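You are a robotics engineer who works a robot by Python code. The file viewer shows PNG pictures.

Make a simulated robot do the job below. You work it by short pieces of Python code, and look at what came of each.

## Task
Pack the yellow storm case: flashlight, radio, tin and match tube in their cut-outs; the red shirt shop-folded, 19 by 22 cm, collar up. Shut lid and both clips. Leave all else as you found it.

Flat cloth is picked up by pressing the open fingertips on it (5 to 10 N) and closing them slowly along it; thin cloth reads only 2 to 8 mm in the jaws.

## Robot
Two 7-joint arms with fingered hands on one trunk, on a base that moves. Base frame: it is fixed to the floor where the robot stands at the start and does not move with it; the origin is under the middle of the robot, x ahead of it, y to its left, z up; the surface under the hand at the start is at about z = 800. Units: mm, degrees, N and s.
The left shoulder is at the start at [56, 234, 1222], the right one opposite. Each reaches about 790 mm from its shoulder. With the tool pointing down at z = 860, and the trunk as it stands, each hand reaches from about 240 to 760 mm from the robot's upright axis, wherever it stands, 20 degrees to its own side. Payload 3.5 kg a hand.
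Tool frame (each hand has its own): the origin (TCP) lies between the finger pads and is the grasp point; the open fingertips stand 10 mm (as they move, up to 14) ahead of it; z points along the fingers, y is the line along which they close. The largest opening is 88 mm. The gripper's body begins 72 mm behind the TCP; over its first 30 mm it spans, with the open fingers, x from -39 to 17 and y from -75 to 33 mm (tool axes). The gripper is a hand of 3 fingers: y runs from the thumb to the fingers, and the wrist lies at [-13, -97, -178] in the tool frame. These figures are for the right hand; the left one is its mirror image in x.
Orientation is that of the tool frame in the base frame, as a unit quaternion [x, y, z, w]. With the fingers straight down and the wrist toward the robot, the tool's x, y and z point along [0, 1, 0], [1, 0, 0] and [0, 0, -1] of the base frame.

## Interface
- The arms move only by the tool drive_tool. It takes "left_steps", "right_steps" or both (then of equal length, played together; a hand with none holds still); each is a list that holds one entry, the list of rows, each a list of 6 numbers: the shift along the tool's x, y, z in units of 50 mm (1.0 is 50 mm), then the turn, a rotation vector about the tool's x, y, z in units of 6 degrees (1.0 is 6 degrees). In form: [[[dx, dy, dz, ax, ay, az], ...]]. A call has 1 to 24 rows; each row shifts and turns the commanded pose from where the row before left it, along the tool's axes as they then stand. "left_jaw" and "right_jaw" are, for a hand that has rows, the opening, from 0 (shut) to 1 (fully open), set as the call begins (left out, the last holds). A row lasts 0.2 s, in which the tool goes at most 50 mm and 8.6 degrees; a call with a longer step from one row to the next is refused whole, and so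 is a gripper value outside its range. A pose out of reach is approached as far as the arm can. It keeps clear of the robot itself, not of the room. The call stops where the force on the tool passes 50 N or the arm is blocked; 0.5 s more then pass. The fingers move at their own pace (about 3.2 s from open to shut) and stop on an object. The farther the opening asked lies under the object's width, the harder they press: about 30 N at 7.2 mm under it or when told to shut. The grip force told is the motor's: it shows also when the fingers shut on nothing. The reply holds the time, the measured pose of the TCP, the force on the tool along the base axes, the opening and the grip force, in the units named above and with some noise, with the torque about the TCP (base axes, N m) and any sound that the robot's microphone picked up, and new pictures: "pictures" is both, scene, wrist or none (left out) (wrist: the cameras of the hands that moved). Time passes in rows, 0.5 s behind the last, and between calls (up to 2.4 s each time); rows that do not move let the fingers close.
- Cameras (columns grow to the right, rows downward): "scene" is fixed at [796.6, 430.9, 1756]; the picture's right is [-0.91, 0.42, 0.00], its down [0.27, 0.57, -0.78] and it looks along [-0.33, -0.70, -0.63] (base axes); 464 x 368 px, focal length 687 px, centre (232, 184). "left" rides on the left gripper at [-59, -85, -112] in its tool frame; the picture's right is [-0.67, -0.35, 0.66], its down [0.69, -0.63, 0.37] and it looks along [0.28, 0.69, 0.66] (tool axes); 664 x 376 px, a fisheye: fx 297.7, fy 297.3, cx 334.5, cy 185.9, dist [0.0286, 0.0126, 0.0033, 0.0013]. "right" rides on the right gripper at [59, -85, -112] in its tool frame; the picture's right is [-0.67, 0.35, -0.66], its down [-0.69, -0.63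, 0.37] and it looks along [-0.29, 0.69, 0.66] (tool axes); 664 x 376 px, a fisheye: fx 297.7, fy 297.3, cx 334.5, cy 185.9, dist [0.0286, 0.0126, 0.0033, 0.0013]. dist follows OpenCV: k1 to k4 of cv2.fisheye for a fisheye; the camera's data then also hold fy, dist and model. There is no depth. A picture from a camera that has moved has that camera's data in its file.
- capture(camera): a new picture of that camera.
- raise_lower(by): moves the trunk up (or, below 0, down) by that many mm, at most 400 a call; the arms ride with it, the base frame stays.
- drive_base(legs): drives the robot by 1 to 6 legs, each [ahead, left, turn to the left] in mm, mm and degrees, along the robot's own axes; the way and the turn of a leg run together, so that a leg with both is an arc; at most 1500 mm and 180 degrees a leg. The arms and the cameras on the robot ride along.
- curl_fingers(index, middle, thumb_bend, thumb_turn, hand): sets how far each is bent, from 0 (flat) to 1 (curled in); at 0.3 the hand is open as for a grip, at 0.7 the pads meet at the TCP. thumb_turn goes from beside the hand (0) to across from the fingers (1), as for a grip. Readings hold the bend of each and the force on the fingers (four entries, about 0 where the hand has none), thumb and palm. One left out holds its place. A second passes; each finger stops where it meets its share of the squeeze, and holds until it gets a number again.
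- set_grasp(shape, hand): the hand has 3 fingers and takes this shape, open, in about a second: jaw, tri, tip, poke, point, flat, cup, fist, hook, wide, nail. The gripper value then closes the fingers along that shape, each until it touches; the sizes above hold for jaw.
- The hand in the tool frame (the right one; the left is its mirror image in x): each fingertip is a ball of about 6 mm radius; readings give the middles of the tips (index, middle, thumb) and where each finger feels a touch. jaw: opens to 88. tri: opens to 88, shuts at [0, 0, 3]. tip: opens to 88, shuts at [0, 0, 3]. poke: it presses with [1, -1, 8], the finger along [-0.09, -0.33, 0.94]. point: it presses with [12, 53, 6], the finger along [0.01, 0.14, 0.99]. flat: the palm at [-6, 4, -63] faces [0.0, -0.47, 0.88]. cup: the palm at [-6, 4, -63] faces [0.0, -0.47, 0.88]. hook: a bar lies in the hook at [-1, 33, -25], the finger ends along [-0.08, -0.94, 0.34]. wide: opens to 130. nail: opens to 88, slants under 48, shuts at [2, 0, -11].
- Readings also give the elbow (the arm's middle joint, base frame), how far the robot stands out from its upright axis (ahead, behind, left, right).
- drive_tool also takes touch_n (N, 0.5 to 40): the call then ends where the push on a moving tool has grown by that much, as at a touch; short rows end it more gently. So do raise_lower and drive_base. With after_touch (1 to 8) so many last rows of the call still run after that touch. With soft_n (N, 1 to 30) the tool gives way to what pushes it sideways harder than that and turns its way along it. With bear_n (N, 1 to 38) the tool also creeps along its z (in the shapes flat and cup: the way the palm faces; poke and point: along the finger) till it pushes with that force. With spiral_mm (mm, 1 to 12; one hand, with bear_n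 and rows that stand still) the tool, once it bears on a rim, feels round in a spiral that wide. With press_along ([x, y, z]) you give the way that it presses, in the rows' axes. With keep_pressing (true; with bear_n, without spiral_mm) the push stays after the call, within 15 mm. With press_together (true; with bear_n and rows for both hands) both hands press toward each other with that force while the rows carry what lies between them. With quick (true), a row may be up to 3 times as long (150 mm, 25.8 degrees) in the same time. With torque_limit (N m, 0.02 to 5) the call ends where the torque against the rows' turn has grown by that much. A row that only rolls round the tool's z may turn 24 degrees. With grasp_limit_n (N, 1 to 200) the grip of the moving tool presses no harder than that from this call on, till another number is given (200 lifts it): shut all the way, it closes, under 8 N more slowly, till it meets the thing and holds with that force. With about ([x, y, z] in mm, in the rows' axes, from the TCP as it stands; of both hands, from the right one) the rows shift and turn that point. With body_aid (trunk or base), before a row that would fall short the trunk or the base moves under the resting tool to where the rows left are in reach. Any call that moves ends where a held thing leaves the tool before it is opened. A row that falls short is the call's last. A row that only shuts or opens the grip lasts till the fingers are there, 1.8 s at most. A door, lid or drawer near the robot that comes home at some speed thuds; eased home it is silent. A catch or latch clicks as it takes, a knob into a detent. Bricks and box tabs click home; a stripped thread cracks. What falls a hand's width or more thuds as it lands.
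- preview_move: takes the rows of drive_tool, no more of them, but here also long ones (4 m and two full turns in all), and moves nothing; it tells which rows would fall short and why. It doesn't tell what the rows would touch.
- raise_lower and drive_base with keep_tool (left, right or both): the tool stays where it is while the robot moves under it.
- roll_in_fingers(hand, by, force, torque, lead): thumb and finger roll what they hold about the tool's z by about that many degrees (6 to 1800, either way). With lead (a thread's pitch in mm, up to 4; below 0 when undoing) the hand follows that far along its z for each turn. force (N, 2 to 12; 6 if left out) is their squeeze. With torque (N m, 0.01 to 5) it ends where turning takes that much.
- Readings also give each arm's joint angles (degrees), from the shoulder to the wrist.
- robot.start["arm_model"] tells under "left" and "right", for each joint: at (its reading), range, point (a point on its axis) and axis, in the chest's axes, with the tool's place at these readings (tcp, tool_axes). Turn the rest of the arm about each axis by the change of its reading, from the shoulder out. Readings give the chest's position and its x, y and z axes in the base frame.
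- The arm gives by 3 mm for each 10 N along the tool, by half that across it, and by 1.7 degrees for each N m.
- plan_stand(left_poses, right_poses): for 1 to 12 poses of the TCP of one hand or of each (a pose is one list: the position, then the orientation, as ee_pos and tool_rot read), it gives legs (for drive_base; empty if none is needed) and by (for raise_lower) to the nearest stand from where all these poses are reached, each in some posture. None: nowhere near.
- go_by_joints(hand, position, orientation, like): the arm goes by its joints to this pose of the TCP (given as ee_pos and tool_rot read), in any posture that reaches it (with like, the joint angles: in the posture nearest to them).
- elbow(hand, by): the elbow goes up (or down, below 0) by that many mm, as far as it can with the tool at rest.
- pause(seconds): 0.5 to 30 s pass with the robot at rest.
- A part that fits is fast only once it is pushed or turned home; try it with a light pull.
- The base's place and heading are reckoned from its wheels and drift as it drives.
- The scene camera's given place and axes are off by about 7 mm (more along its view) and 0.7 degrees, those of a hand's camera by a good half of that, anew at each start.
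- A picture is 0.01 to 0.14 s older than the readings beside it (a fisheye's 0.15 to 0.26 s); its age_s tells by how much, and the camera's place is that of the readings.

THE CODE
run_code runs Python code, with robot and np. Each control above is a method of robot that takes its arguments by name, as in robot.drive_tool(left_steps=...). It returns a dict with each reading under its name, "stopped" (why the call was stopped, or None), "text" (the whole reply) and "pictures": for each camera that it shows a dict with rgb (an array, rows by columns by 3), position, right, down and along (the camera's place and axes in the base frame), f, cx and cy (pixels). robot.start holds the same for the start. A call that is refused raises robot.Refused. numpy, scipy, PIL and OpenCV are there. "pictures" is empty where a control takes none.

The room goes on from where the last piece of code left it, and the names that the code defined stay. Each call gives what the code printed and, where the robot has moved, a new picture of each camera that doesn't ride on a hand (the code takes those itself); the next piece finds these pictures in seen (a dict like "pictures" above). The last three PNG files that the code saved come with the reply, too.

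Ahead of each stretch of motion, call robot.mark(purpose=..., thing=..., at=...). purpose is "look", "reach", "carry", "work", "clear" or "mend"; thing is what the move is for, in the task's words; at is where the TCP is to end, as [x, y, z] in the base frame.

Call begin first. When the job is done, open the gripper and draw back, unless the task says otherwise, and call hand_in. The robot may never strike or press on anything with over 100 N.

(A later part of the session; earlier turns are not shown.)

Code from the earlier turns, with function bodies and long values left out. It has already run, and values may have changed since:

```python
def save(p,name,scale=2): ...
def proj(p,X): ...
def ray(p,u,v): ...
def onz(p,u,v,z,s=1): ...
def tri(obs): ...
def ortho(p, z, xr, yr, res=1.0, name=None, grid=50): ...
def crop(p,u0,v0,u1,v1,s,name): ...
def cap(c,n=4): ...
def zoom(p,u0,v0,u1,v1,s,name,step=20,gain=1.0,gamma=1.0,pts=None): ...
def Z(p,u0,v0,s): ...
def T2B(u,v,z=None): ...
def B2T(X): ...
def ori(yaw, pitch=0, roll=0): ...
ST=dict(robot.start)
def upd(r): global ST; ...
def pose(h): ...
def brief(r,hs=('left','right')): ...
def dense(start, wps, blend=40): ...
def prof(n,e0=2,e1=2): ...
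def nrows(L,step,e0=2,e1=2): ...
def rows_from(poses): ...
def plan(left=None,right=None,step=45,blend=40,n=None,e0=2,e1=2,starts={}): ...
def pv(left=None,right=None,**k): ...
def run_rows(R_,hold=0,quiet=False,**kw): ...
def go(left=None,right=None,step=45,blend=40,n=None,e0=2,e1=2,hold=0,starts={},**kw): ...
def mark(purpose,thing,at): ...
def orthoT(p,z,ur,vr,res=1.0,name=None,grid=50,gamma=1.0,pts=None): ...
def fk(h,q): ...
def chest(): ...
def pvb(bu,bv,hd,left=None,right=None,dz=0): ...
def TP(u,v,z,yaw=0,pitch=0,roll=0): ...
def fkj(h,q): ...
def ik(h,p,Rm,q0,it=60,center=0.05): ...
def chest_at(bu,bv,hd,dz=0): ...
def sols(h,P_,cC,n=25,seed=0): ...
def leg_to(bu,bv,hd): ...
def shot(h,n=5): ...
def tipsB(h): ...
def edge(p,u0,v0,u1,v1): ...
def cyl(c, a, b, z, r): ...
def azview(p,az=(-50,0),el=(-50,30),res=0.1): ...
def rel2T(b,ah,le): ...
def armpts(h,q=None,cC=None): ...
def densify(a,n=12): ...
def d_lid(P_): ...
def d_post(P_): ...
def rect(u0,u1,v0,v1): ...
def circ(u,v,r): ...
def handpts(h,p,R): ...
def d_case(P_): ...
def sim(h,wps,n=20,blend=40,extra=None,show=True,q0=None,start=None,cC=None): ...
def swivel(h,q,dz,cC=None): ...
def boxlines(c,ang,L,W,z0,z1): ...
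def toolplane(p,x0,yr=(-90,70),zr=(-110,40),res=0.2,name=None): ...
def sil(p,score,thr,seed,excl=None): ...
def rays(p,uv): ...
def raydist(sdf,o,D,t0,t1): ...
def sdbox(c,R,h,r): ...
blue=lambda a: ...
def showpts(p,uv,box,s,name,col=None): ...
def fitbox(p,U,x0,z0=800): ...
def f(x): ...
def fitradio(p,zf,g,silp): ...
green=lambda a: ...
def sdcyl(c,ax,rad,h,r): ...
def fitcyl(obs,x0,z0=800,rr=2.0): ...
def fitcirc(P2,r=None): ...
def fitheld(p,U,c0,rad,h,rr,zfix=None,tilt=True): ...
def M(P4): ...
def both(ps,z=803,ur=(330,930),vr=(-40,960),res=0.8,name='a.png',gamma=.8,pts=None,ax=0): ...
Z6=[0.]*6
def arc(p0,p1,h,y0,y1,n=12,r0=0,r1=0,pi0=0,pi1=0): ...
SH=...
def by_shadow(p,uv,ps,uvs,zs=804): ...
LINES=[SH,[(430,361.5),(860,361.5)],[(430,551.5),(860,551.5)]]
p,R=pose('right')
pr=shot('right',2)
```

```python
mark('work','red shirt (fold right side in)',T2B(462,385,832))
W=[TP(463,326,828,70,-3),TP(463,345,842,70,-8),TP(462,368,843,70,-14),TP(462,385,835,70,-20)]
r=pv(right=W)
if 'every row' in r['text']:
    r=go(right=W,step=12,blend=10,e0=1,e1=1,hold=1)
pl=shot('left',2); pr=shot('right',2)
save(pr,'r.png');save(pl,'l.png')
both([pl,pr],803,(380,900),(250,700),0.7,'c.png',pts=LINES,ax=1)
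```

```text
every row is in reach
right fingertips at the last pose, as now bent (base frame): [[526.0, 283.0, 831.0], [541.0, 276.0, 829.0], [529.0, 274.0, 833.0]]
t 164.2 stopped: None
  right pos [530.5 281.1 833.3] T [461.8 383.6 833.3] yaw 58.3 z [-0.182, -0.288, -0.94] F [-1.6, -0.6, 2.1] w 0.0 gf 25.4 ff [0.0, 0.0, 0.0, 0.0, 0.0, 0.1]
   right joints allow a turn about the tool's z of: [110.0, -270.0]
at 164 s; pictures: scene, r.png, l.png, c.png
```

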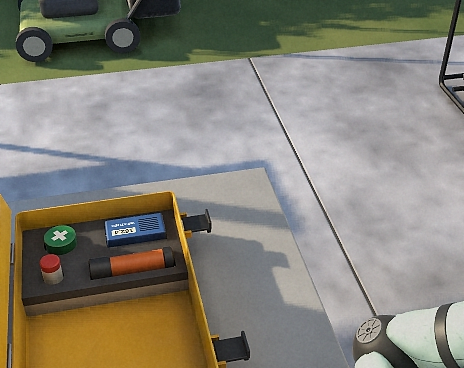

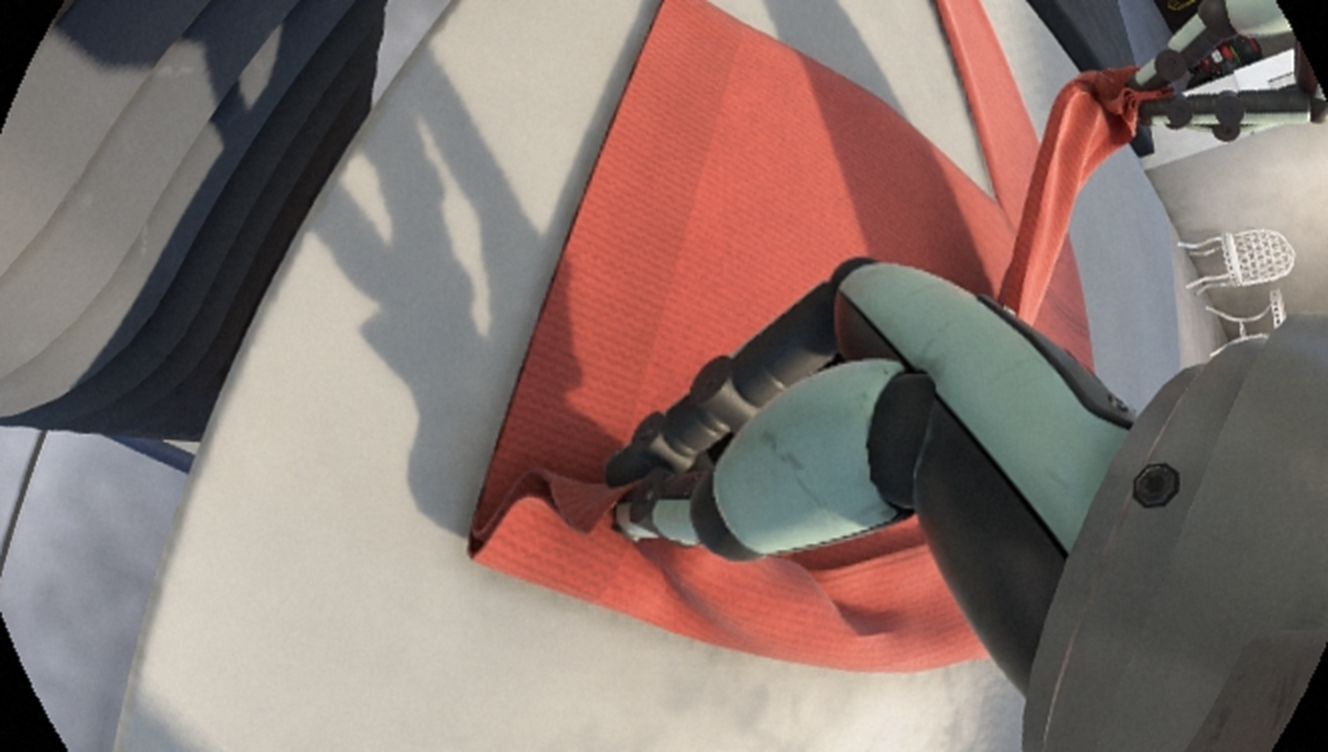

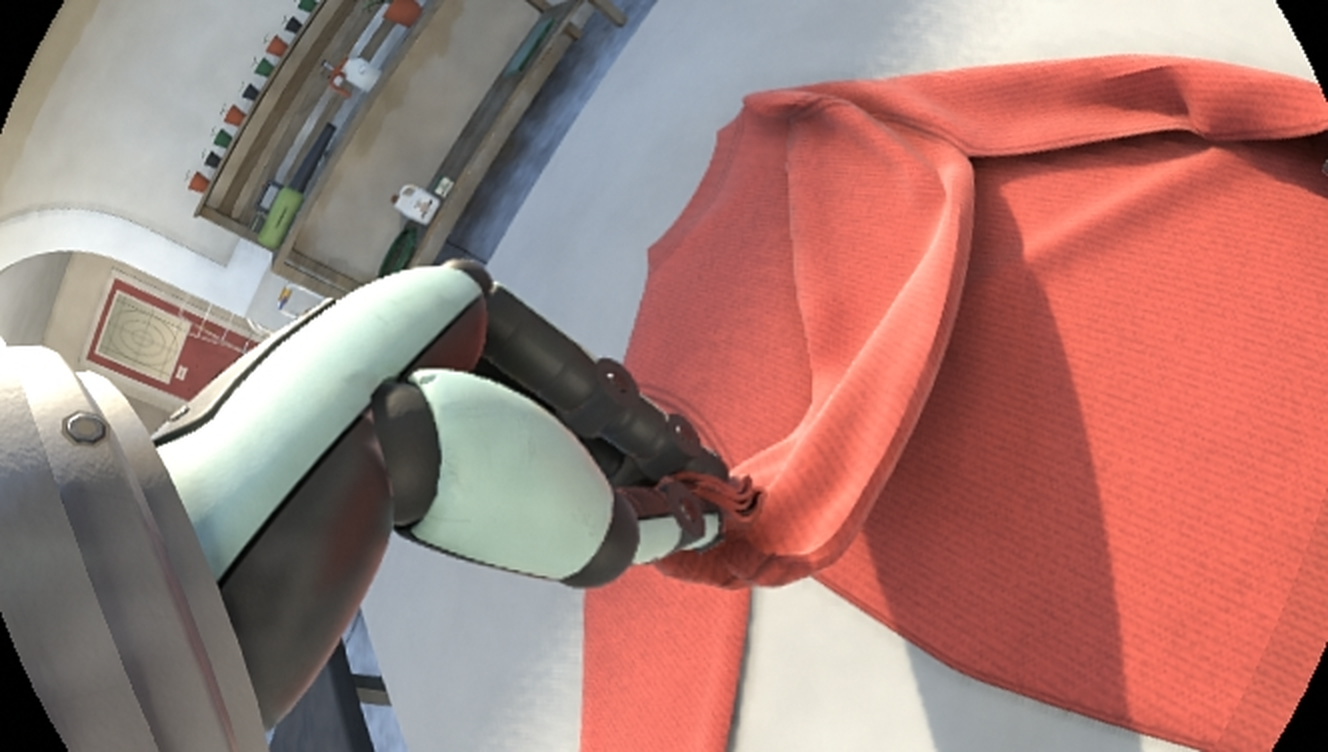

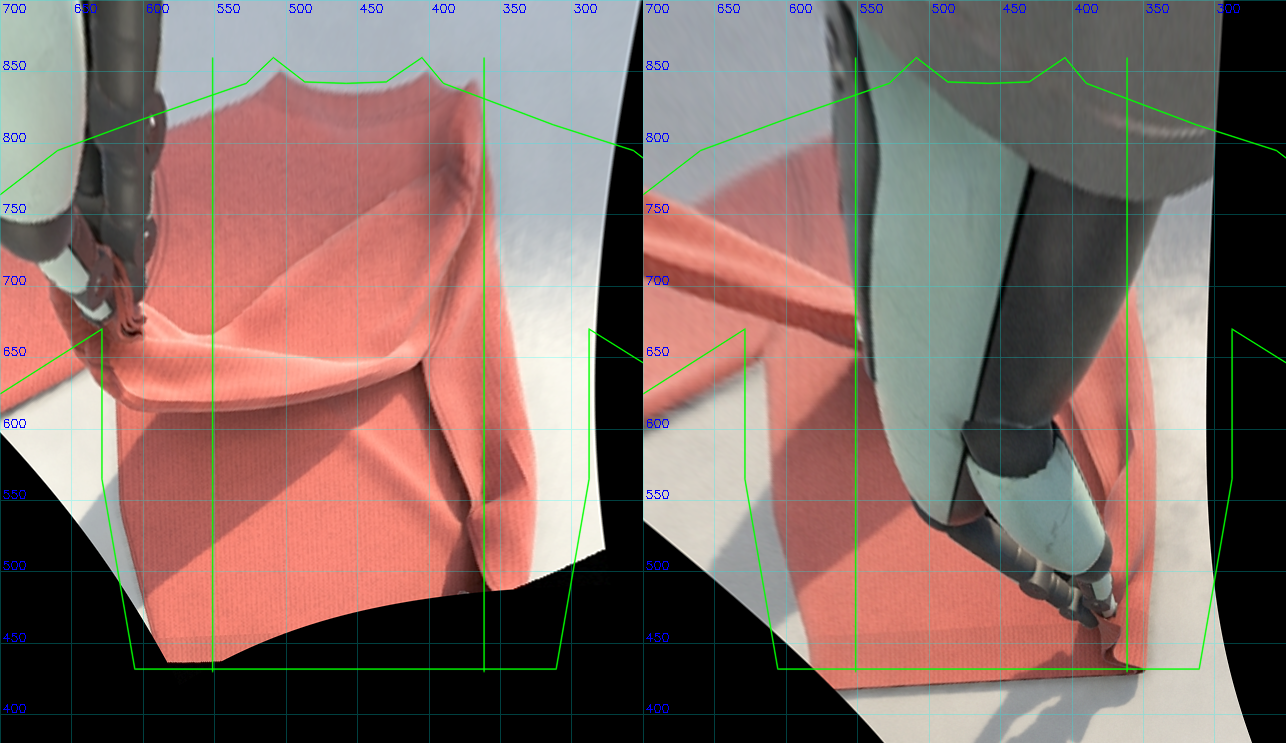

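```python
mark('work','red shirt (fold right side in)',T2B(459,376,820))
WR=[TP(459,378,821,78,-24)]
WL=[TP(640,603,912,-25)]
r=pv(left=WL,right=WR)
if 'every row' in r['text']:
    r=go(left=WL,right=WR,step=10,blend=10,e0=1,e1=1,hold=1)
pl=shot('left',2); pr=shot('right',2)
save(pr,'r.png');save(pl,'l.png')
SH0=np.array(SH,float);print(SH0.round(0).tolist())
def S2T(su,sv,o=None):
    o=SO if o is None else o
    c,s=np.cos(np.radians(o[2])),np.sin(np.radians(o[2]));return np.array([o[0]+c*su-s*sv,o[1]+s*su+c*sv])
SO=(423,432,2.7)
def SL(o=None):
    out=[[S2T(a[0]-433,a[1]-458,o) for a in SH0]]
    out+=[[S2T(0,s,o),S2T(427,s,o)] for s in(-95,95)]
    return out
both([pl,pr],803,(380,900),(250,700),0.7,'c.png',pts=SL(),ax=1)
```

```text
every row is in reach
left fingertips at the last pose, as now bent (base frame): [[748.0, 452.0, 909.0], [756.0, 465.0, 910.0], [745.0, 463.0, 910.0]]
right fingertips at the last pose, as now bent (base frame): [[522.0, 276.0, 819.0], [537.0, 272.0, 817.0], [527.0, 268.0, 821.0]]
t 166.9 stopped: None
  left pos [749.5 458.4 911.9] T [639.9 602.  911.9] yaw -36.7 z [0.004, -0.003, -1.0] F [0.1, -0.8, 0.1] w 0.0 gf 25.2 ff [0.1, 0.0, 0.0, 0.0, 0.0, 0.0]
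  right pos [526.8 276.3 820.9] T [459.2 378.2 820.9] yaw 66.0 z [-0.168, -0.366, -0.915] F [-0.9, 0.4, 2.3] w 0.0 gf 25.3 ff [0.0, 0.0, 0.0, 0.1, 0.0, 0.1]
   left joints allow a turn about the tool's z of: [270.0, -100.0] | right joints allow a turn about the tool's z of: [120.0, -260.0]
[[860.0, 405.0], [843.0, 430.0], [842.0, 458.0], [843.0, 487.0], [860.0, 509.0], [842.0, 528.0], [816.0, 603.0], [795.0, 660.0], [745.0, 725.0], [567.0, 888.0], [526.0, 855.0], [670.0, 629.0], [565.0, 629.0], [432.0, 606.0], [432.0, 311.0], [565.0, 288.0], [670.0, 288.0], [529.0, 62.0], [569.0, 30.0], [745.0, 192.0], [795.0, 257.0], [813.0, 313.0], [842.0, 390.0], [860.0, 405.0]]
at 167 s; pictures: scene, r.png, l.png, c.png
```

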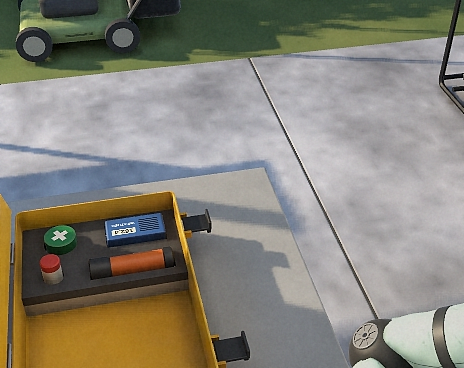

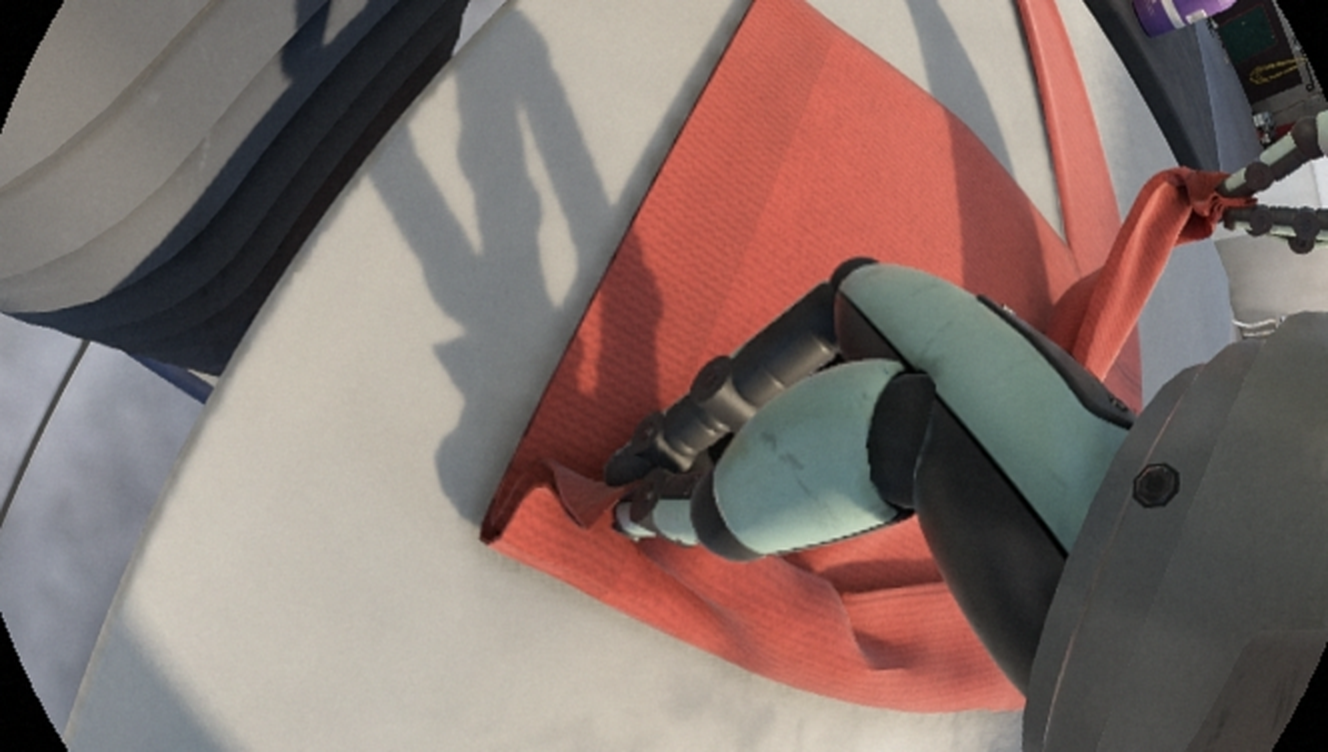

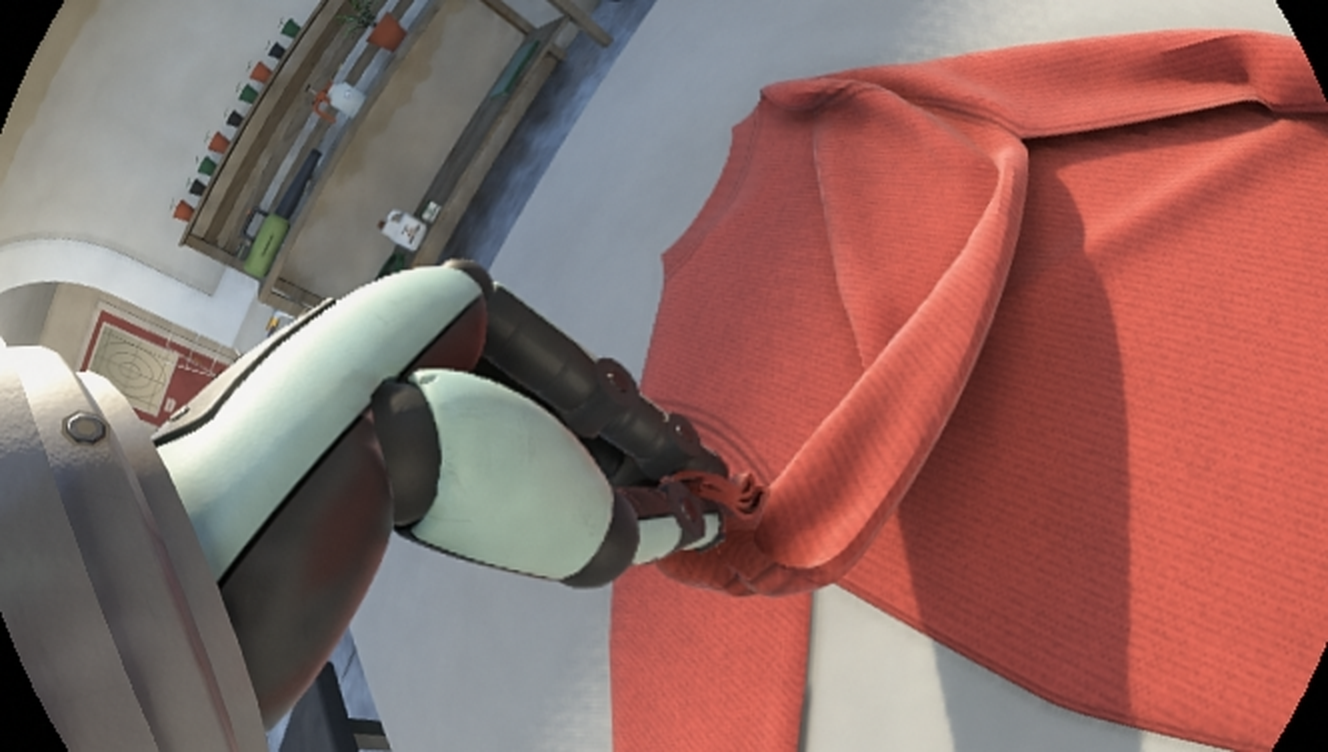

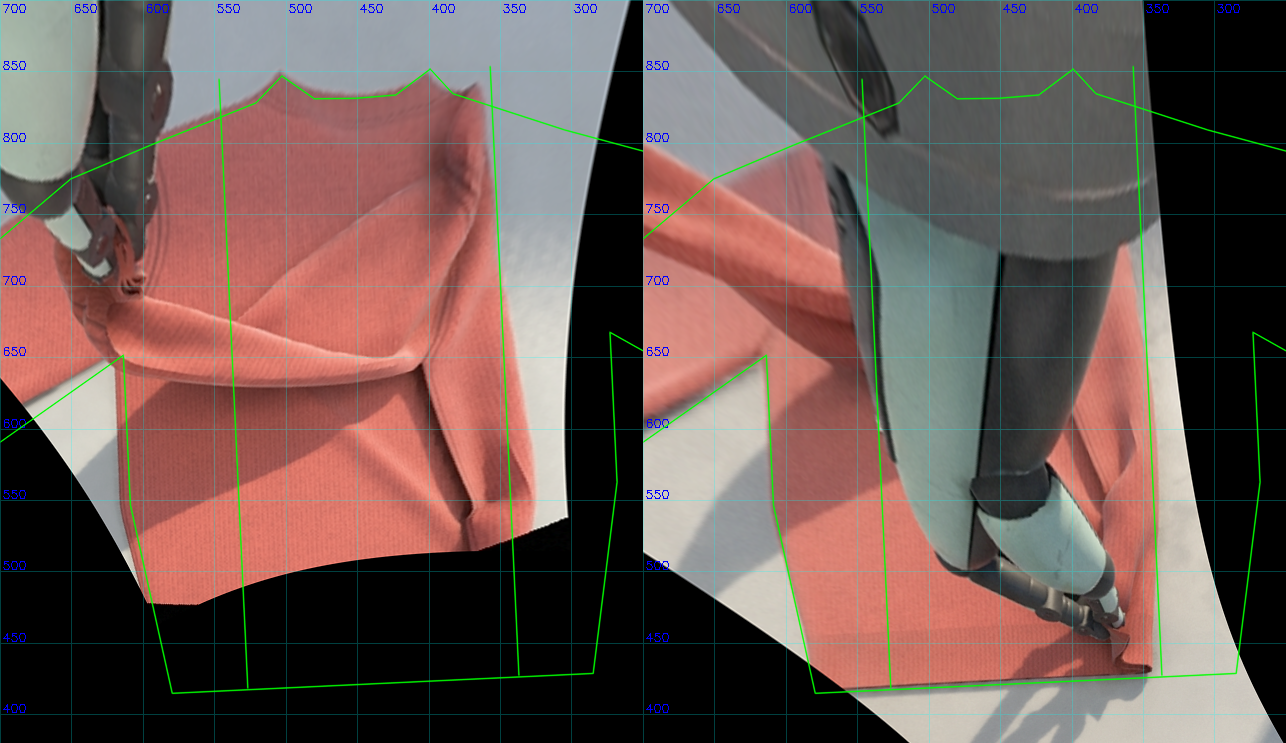

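```python
mark('work','red shirt (fold right side in)',T2B(728,603,902))
WL=[TP(728,603,902,-25)]
r=pv(left=WL)
if 'every row' in r['text']:
    r=go(left=WL,step=14,blend=10,e0=1,e1=1,hold=1)
pl=shot('left',2); pr=shot('right',2)
save(pr,'r.png');save(pl,'l.png')
both([pl,pr],803,(380,900),(250,700),0.7,'c.png',pts=SL(),ax=1)
```

```text
every row is in reach
left fingertips at the last pose, as now bent (base frame): [[834.0, 435.0, 898.0], [842.0, 447.0, 899.0], [831.0, 446.0, 899.0]]
t 169.2 stopped: None
  left pos [835.4 440.7 902.1] T [727.6 602.2 902.1] yaw -36.8 z [-0.004, -0.0, -1.0] F [-0.5, -0.1, -1.8] w 0.0 gf 24.9 ff [0.1, 0.1, 0.1, 0.0, 0.0, 0.0]
   left joints allow a turn about the tool's z of: [80.0, -120.0]
at 169 s; pictures: scene, r.png, l.png, c.png
```

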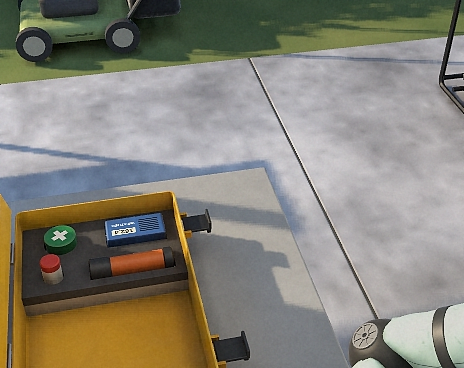

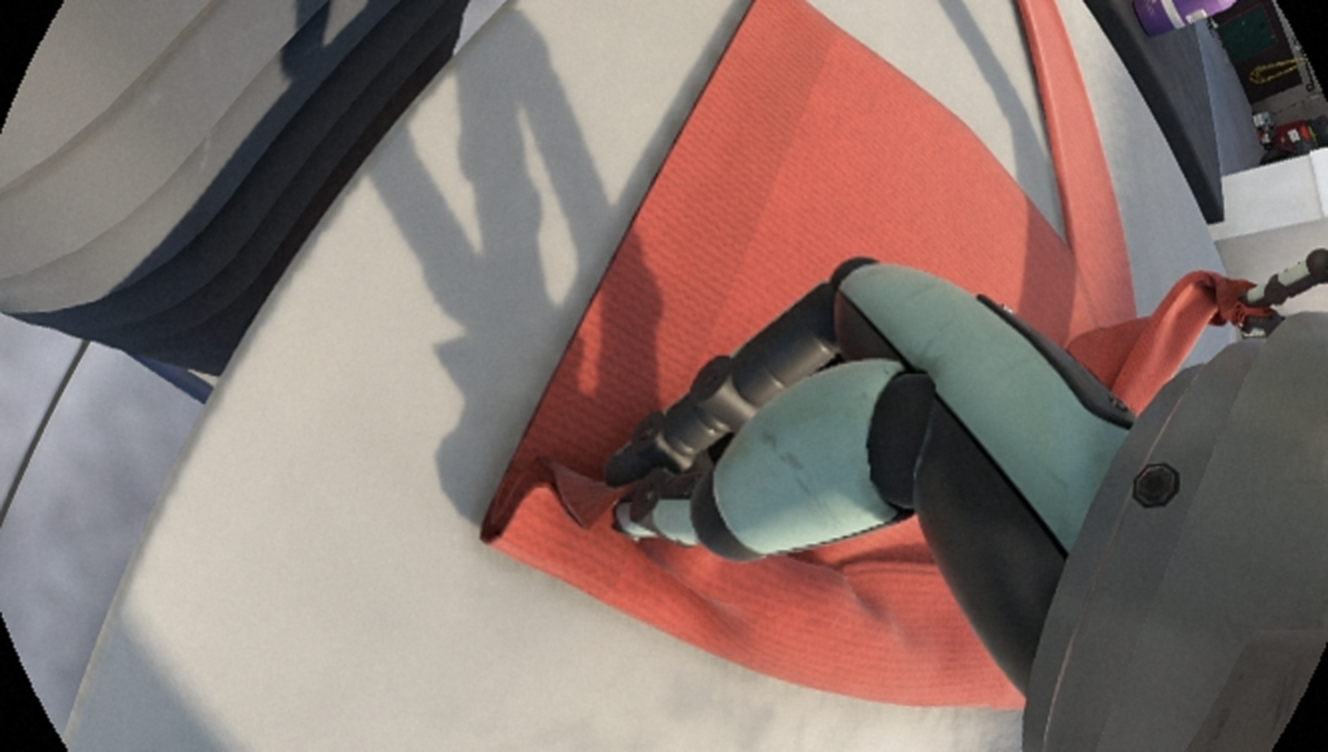

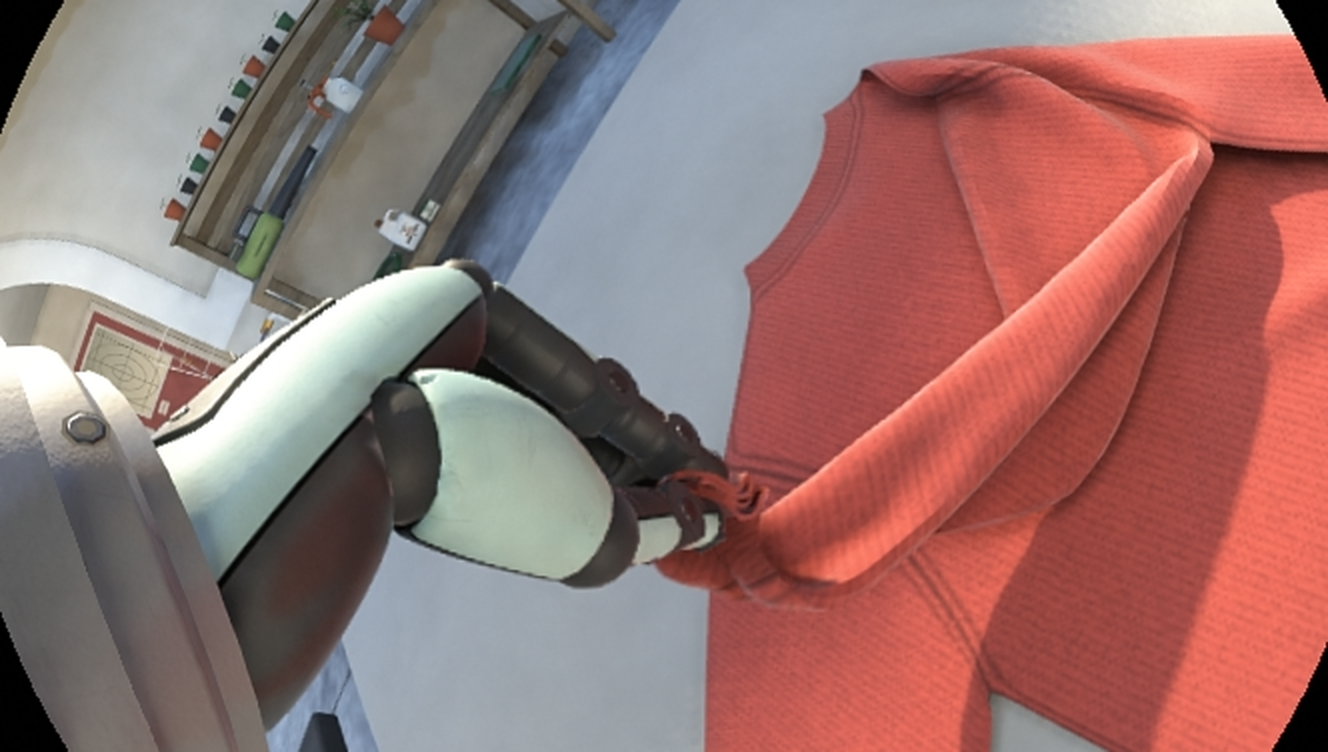

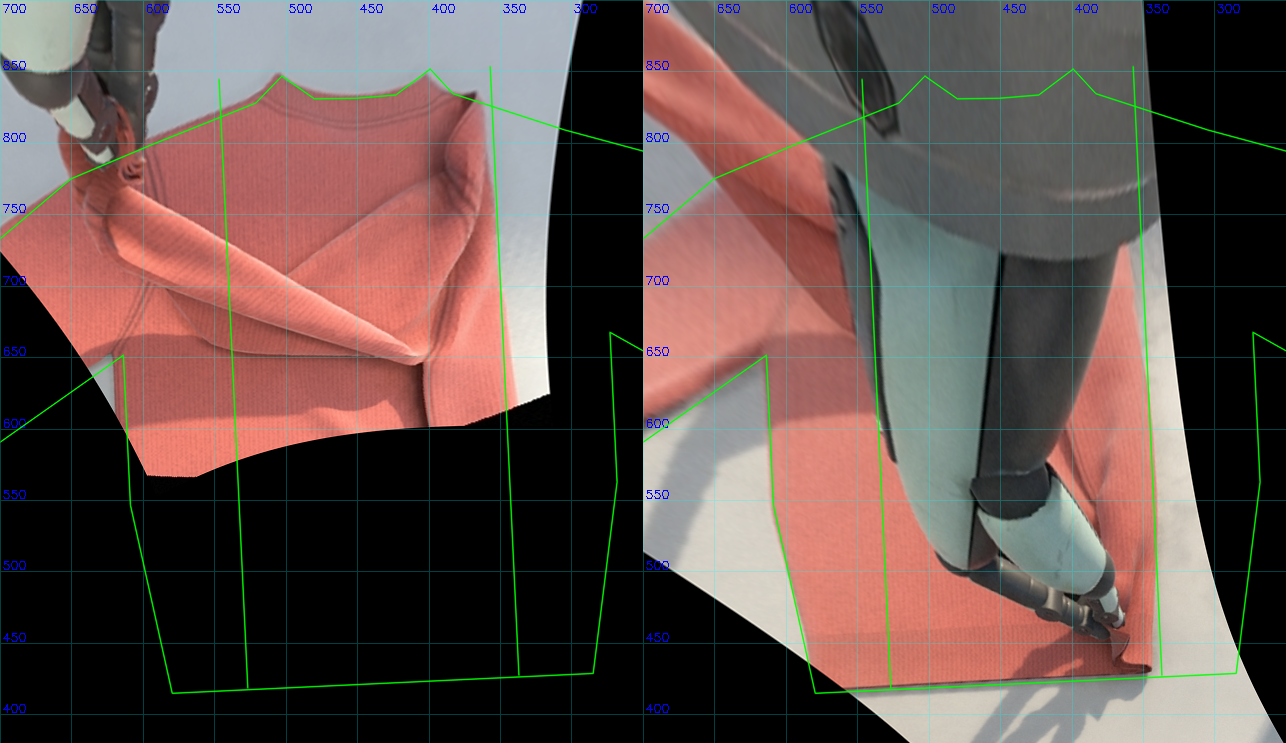

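```python
mark('clear','red shirt (right hem corner)',T2B(452,415,835))
r=go(right=[TP(457,381,823,80,-8)],n=5,e0=0,e1=0,right_jaw=0.27,hold=1)
pr=shot('right',2);zoom(pr,200,140,480,350,4,'a.png',gamma=.8)
```

```text
t 170.9 stopped: None
  right pos [525.2 279.3 823.5] T [457.  380.8 823.5] yaw 68.4 z [-0.051, -0.126, -0.991] F [-0.1, -0.1, 1.2] w 23.8 gf 0.0 ff [0.0, 0.1, 0.0, 0.1, 0.1, 0.1]
   right joints allow a turn about the tool's z of: [120.0, -250.0]
at 171 s; pictures: scene, a.png
```

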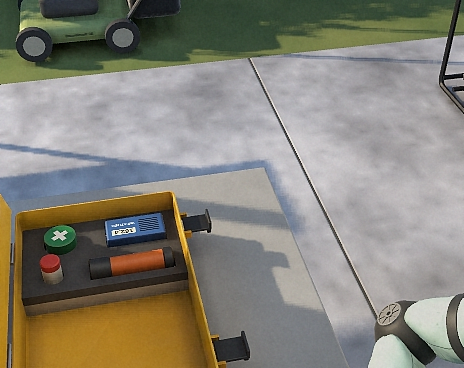

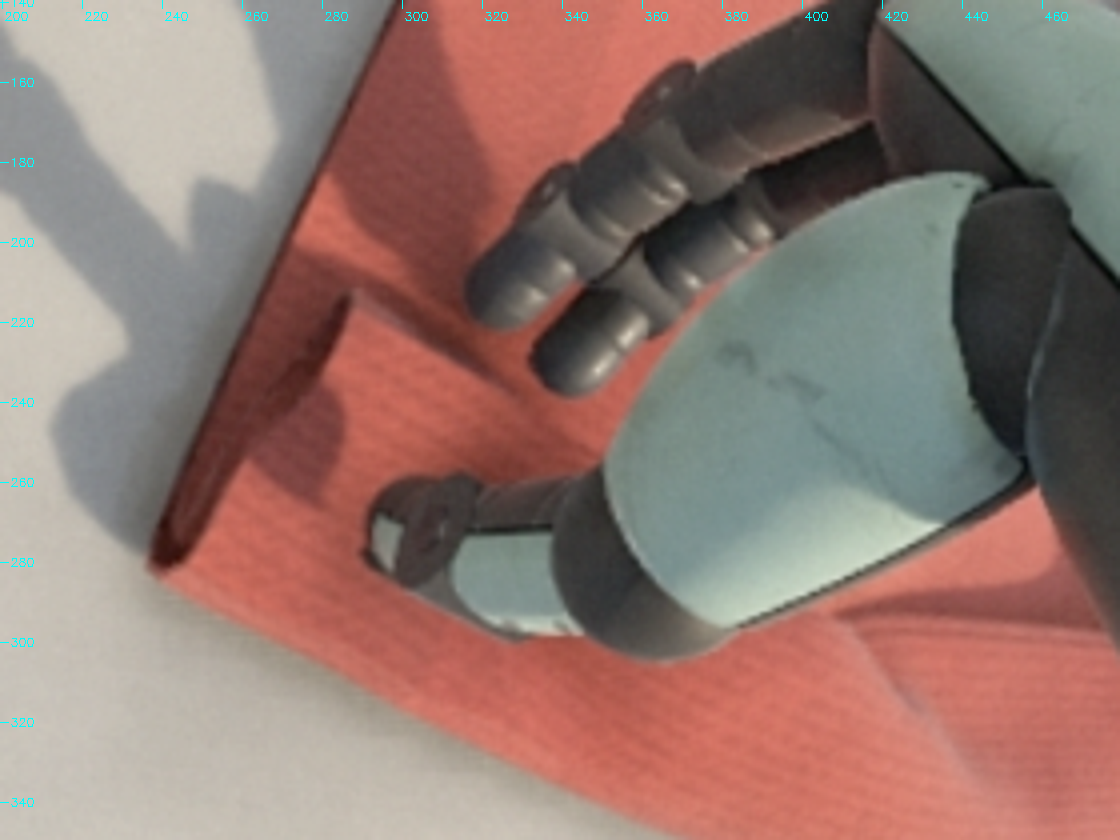

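```python
mark('work','red shirt (fold right sleeve down)',T2B(485,488,848))
WR=[TP(457,375,860,76,-4),TP(462,300,925,62),TP(470,215,960,50)]
WL=[TP(670,612,885,-27),TP(590,585,868,-36),TP(530,535,857,-45),TP(485,488,848,-50)]
r=pv(left=WL,right=WR)
if 'every row' in r['text']:
    r=go(left=WL,right=WR,step=22,blend=30,e0=1,e1=1,hold=1)
pl=shot('left',2); pr=shot('right',2)
save(pr,'r.png');save(pl,'l.png')
both([pl,pr],803,(380,900),(250,700),0.7,'c.png',pts=SL(),ax=1)
```

```text
every row is in reach
left fingertips at the last pose, as now bent (base frame): [[570.0, 376.0, 844.0], [583.0, 384.0, 845.0], [572.0, 387.0, 845.0]]
right fingertips at the last pose, as now bent (base frame): [[516.0, 131.0, 958.0], [524.0, 120.0, 958.0], [489.0, 105.0, 958.0]]
t 175.5 stopped: None
  left pos [574.9 380.7 847.5] T [484.9 490.2 847.5] yaw -61.8 z [0.0, 0.0, -1.0] F [0.5, 0.1, 0.3] w 0.0 gf 25.1 ff [0.0, 0.0, 0.0, 0.0, 0.0, 0.0]
  right pos [504.6 115.7 960.4] T [470.3 216.4 960.4] yaw 38.2 z [-0.004, -0.009, -1.0] F [0.1, -0.1, 0.6] w 23.8 gf 0.0 ff [0.1, 0.0, 0.1, 0.0, 0.0, 0.0]
   left joints allow a turn about the tool's z of: [280.0, -70.0] | right joints allow a turn about the tool's z of: [10.0, -240.0]
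at 176 s; pictures: scene, r.png, l.png, c.png
```

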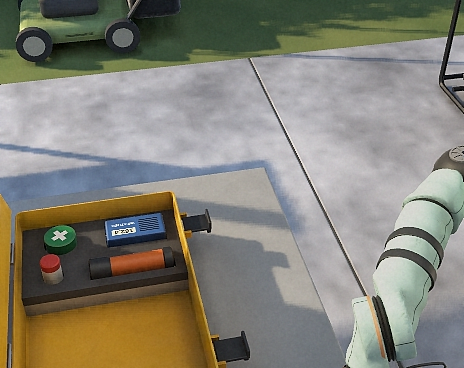

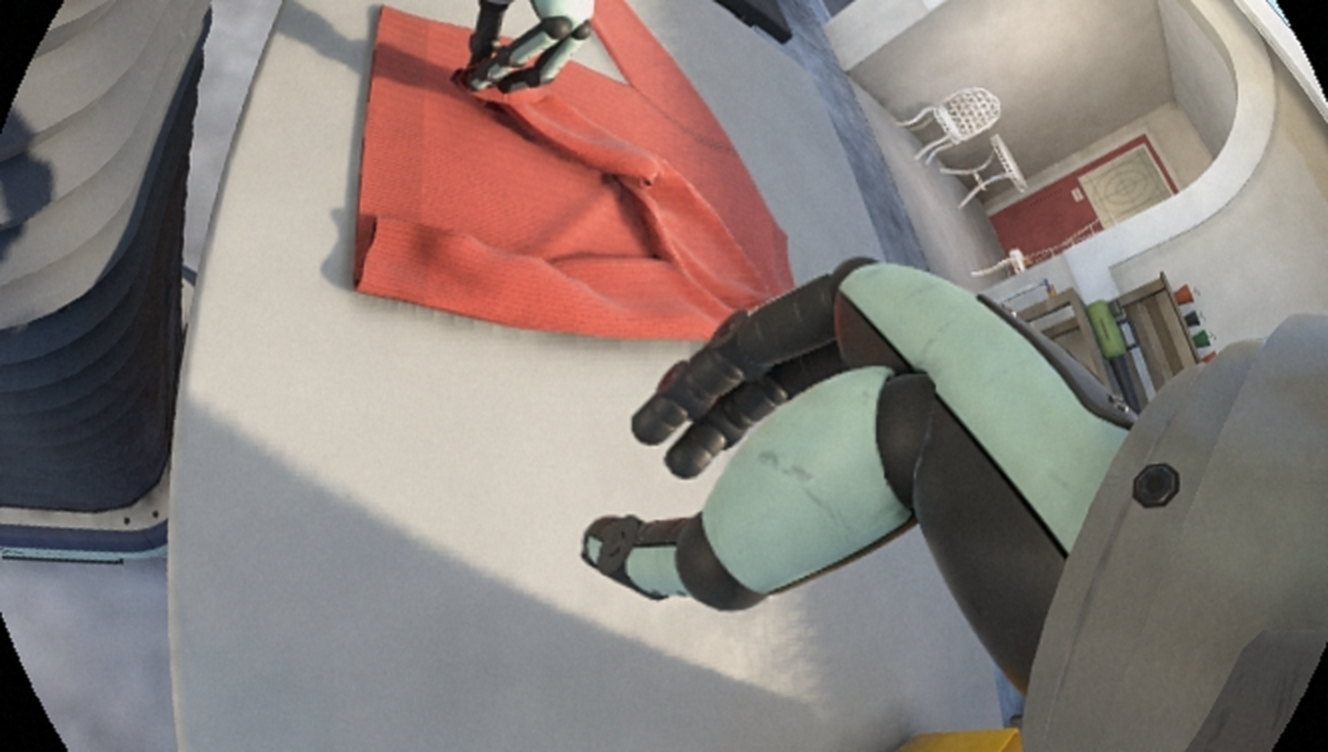

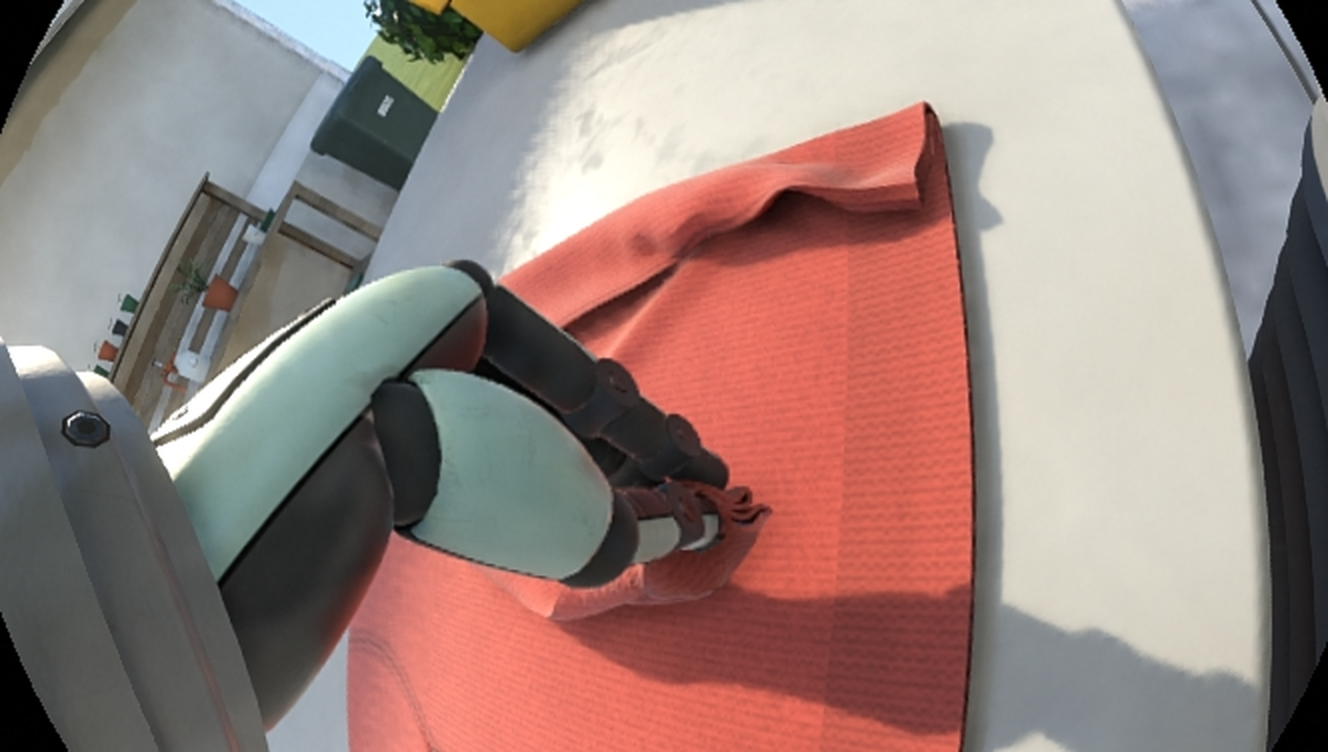

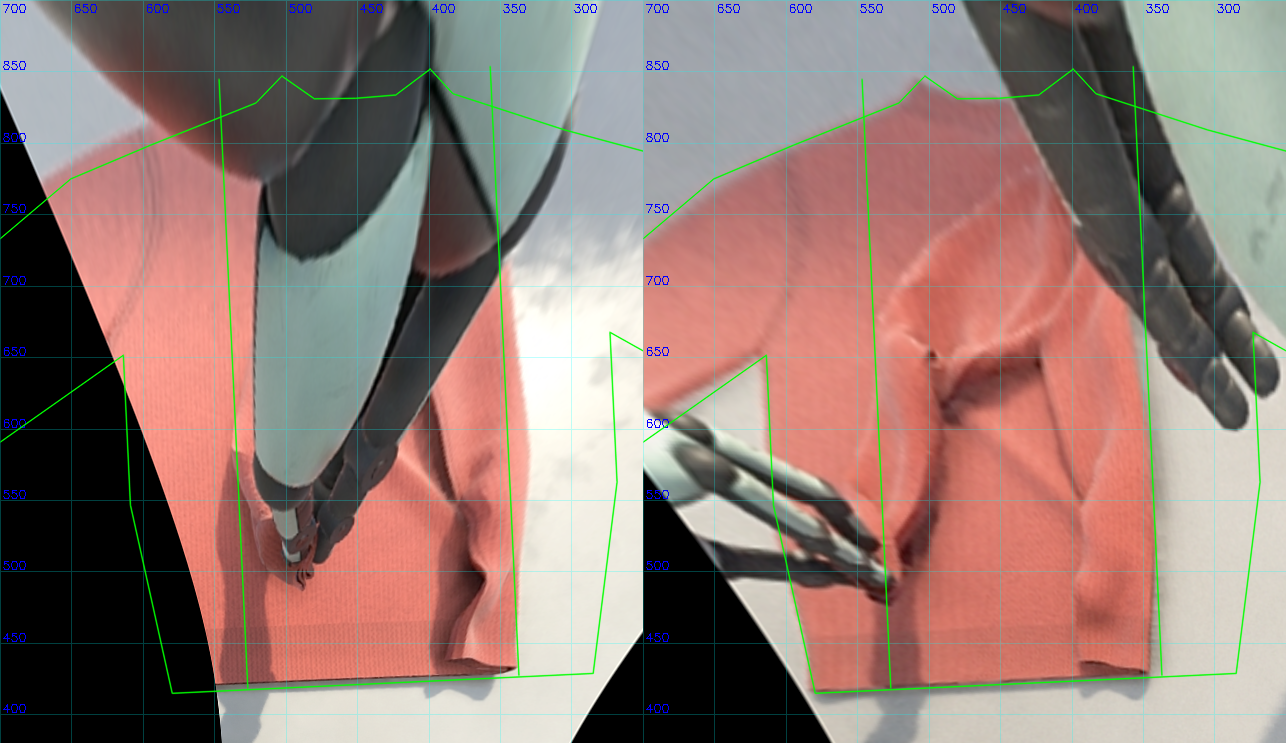

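```python
mark('work','red shirt (fold right sleeve down)',T2B(450,445,826))
WL=[TP(466,462,842,-53),TP(450,445,826,-55)]
r=pv(left=WL)
if 'every row' in r['text']:
    r=go(left=WL,step=14,blend=15,e0=1,e1=1,hold=1)
pl=shot('left',2); pr=shot('right',2)
zoom(pr,150,0,420,190,5,'r.png');save(pl,'l.png')
both([pl,pr],808,(380,900),(250,700),0.7,'c.png',pts=SL(),ax=1)
```

```text
every row is in reach
left fingertips at the last pose, as now bent (base frame): [[526.0, 340.0, 823.0], [540.0, 345.0, 822.0], [529.0, 351.0, 823.0]]
t 177.2 stopped: None
  left pos [530.4 343.7 826.3] T [448.9 444.9 826.3] yaw -66.8 z [-0.005, 0.005, -1.0] F [1.3, 0.6, -0.7] w 0.0 gf 24.9 ff [0.0, 0.1, 0.1, 0.1, 0.1, 0.1]
   left joints allow a turn about the tool's z of: [280.0, -60.0]
at 177 s; pictures: scene, r.png, l.png, c.png
```

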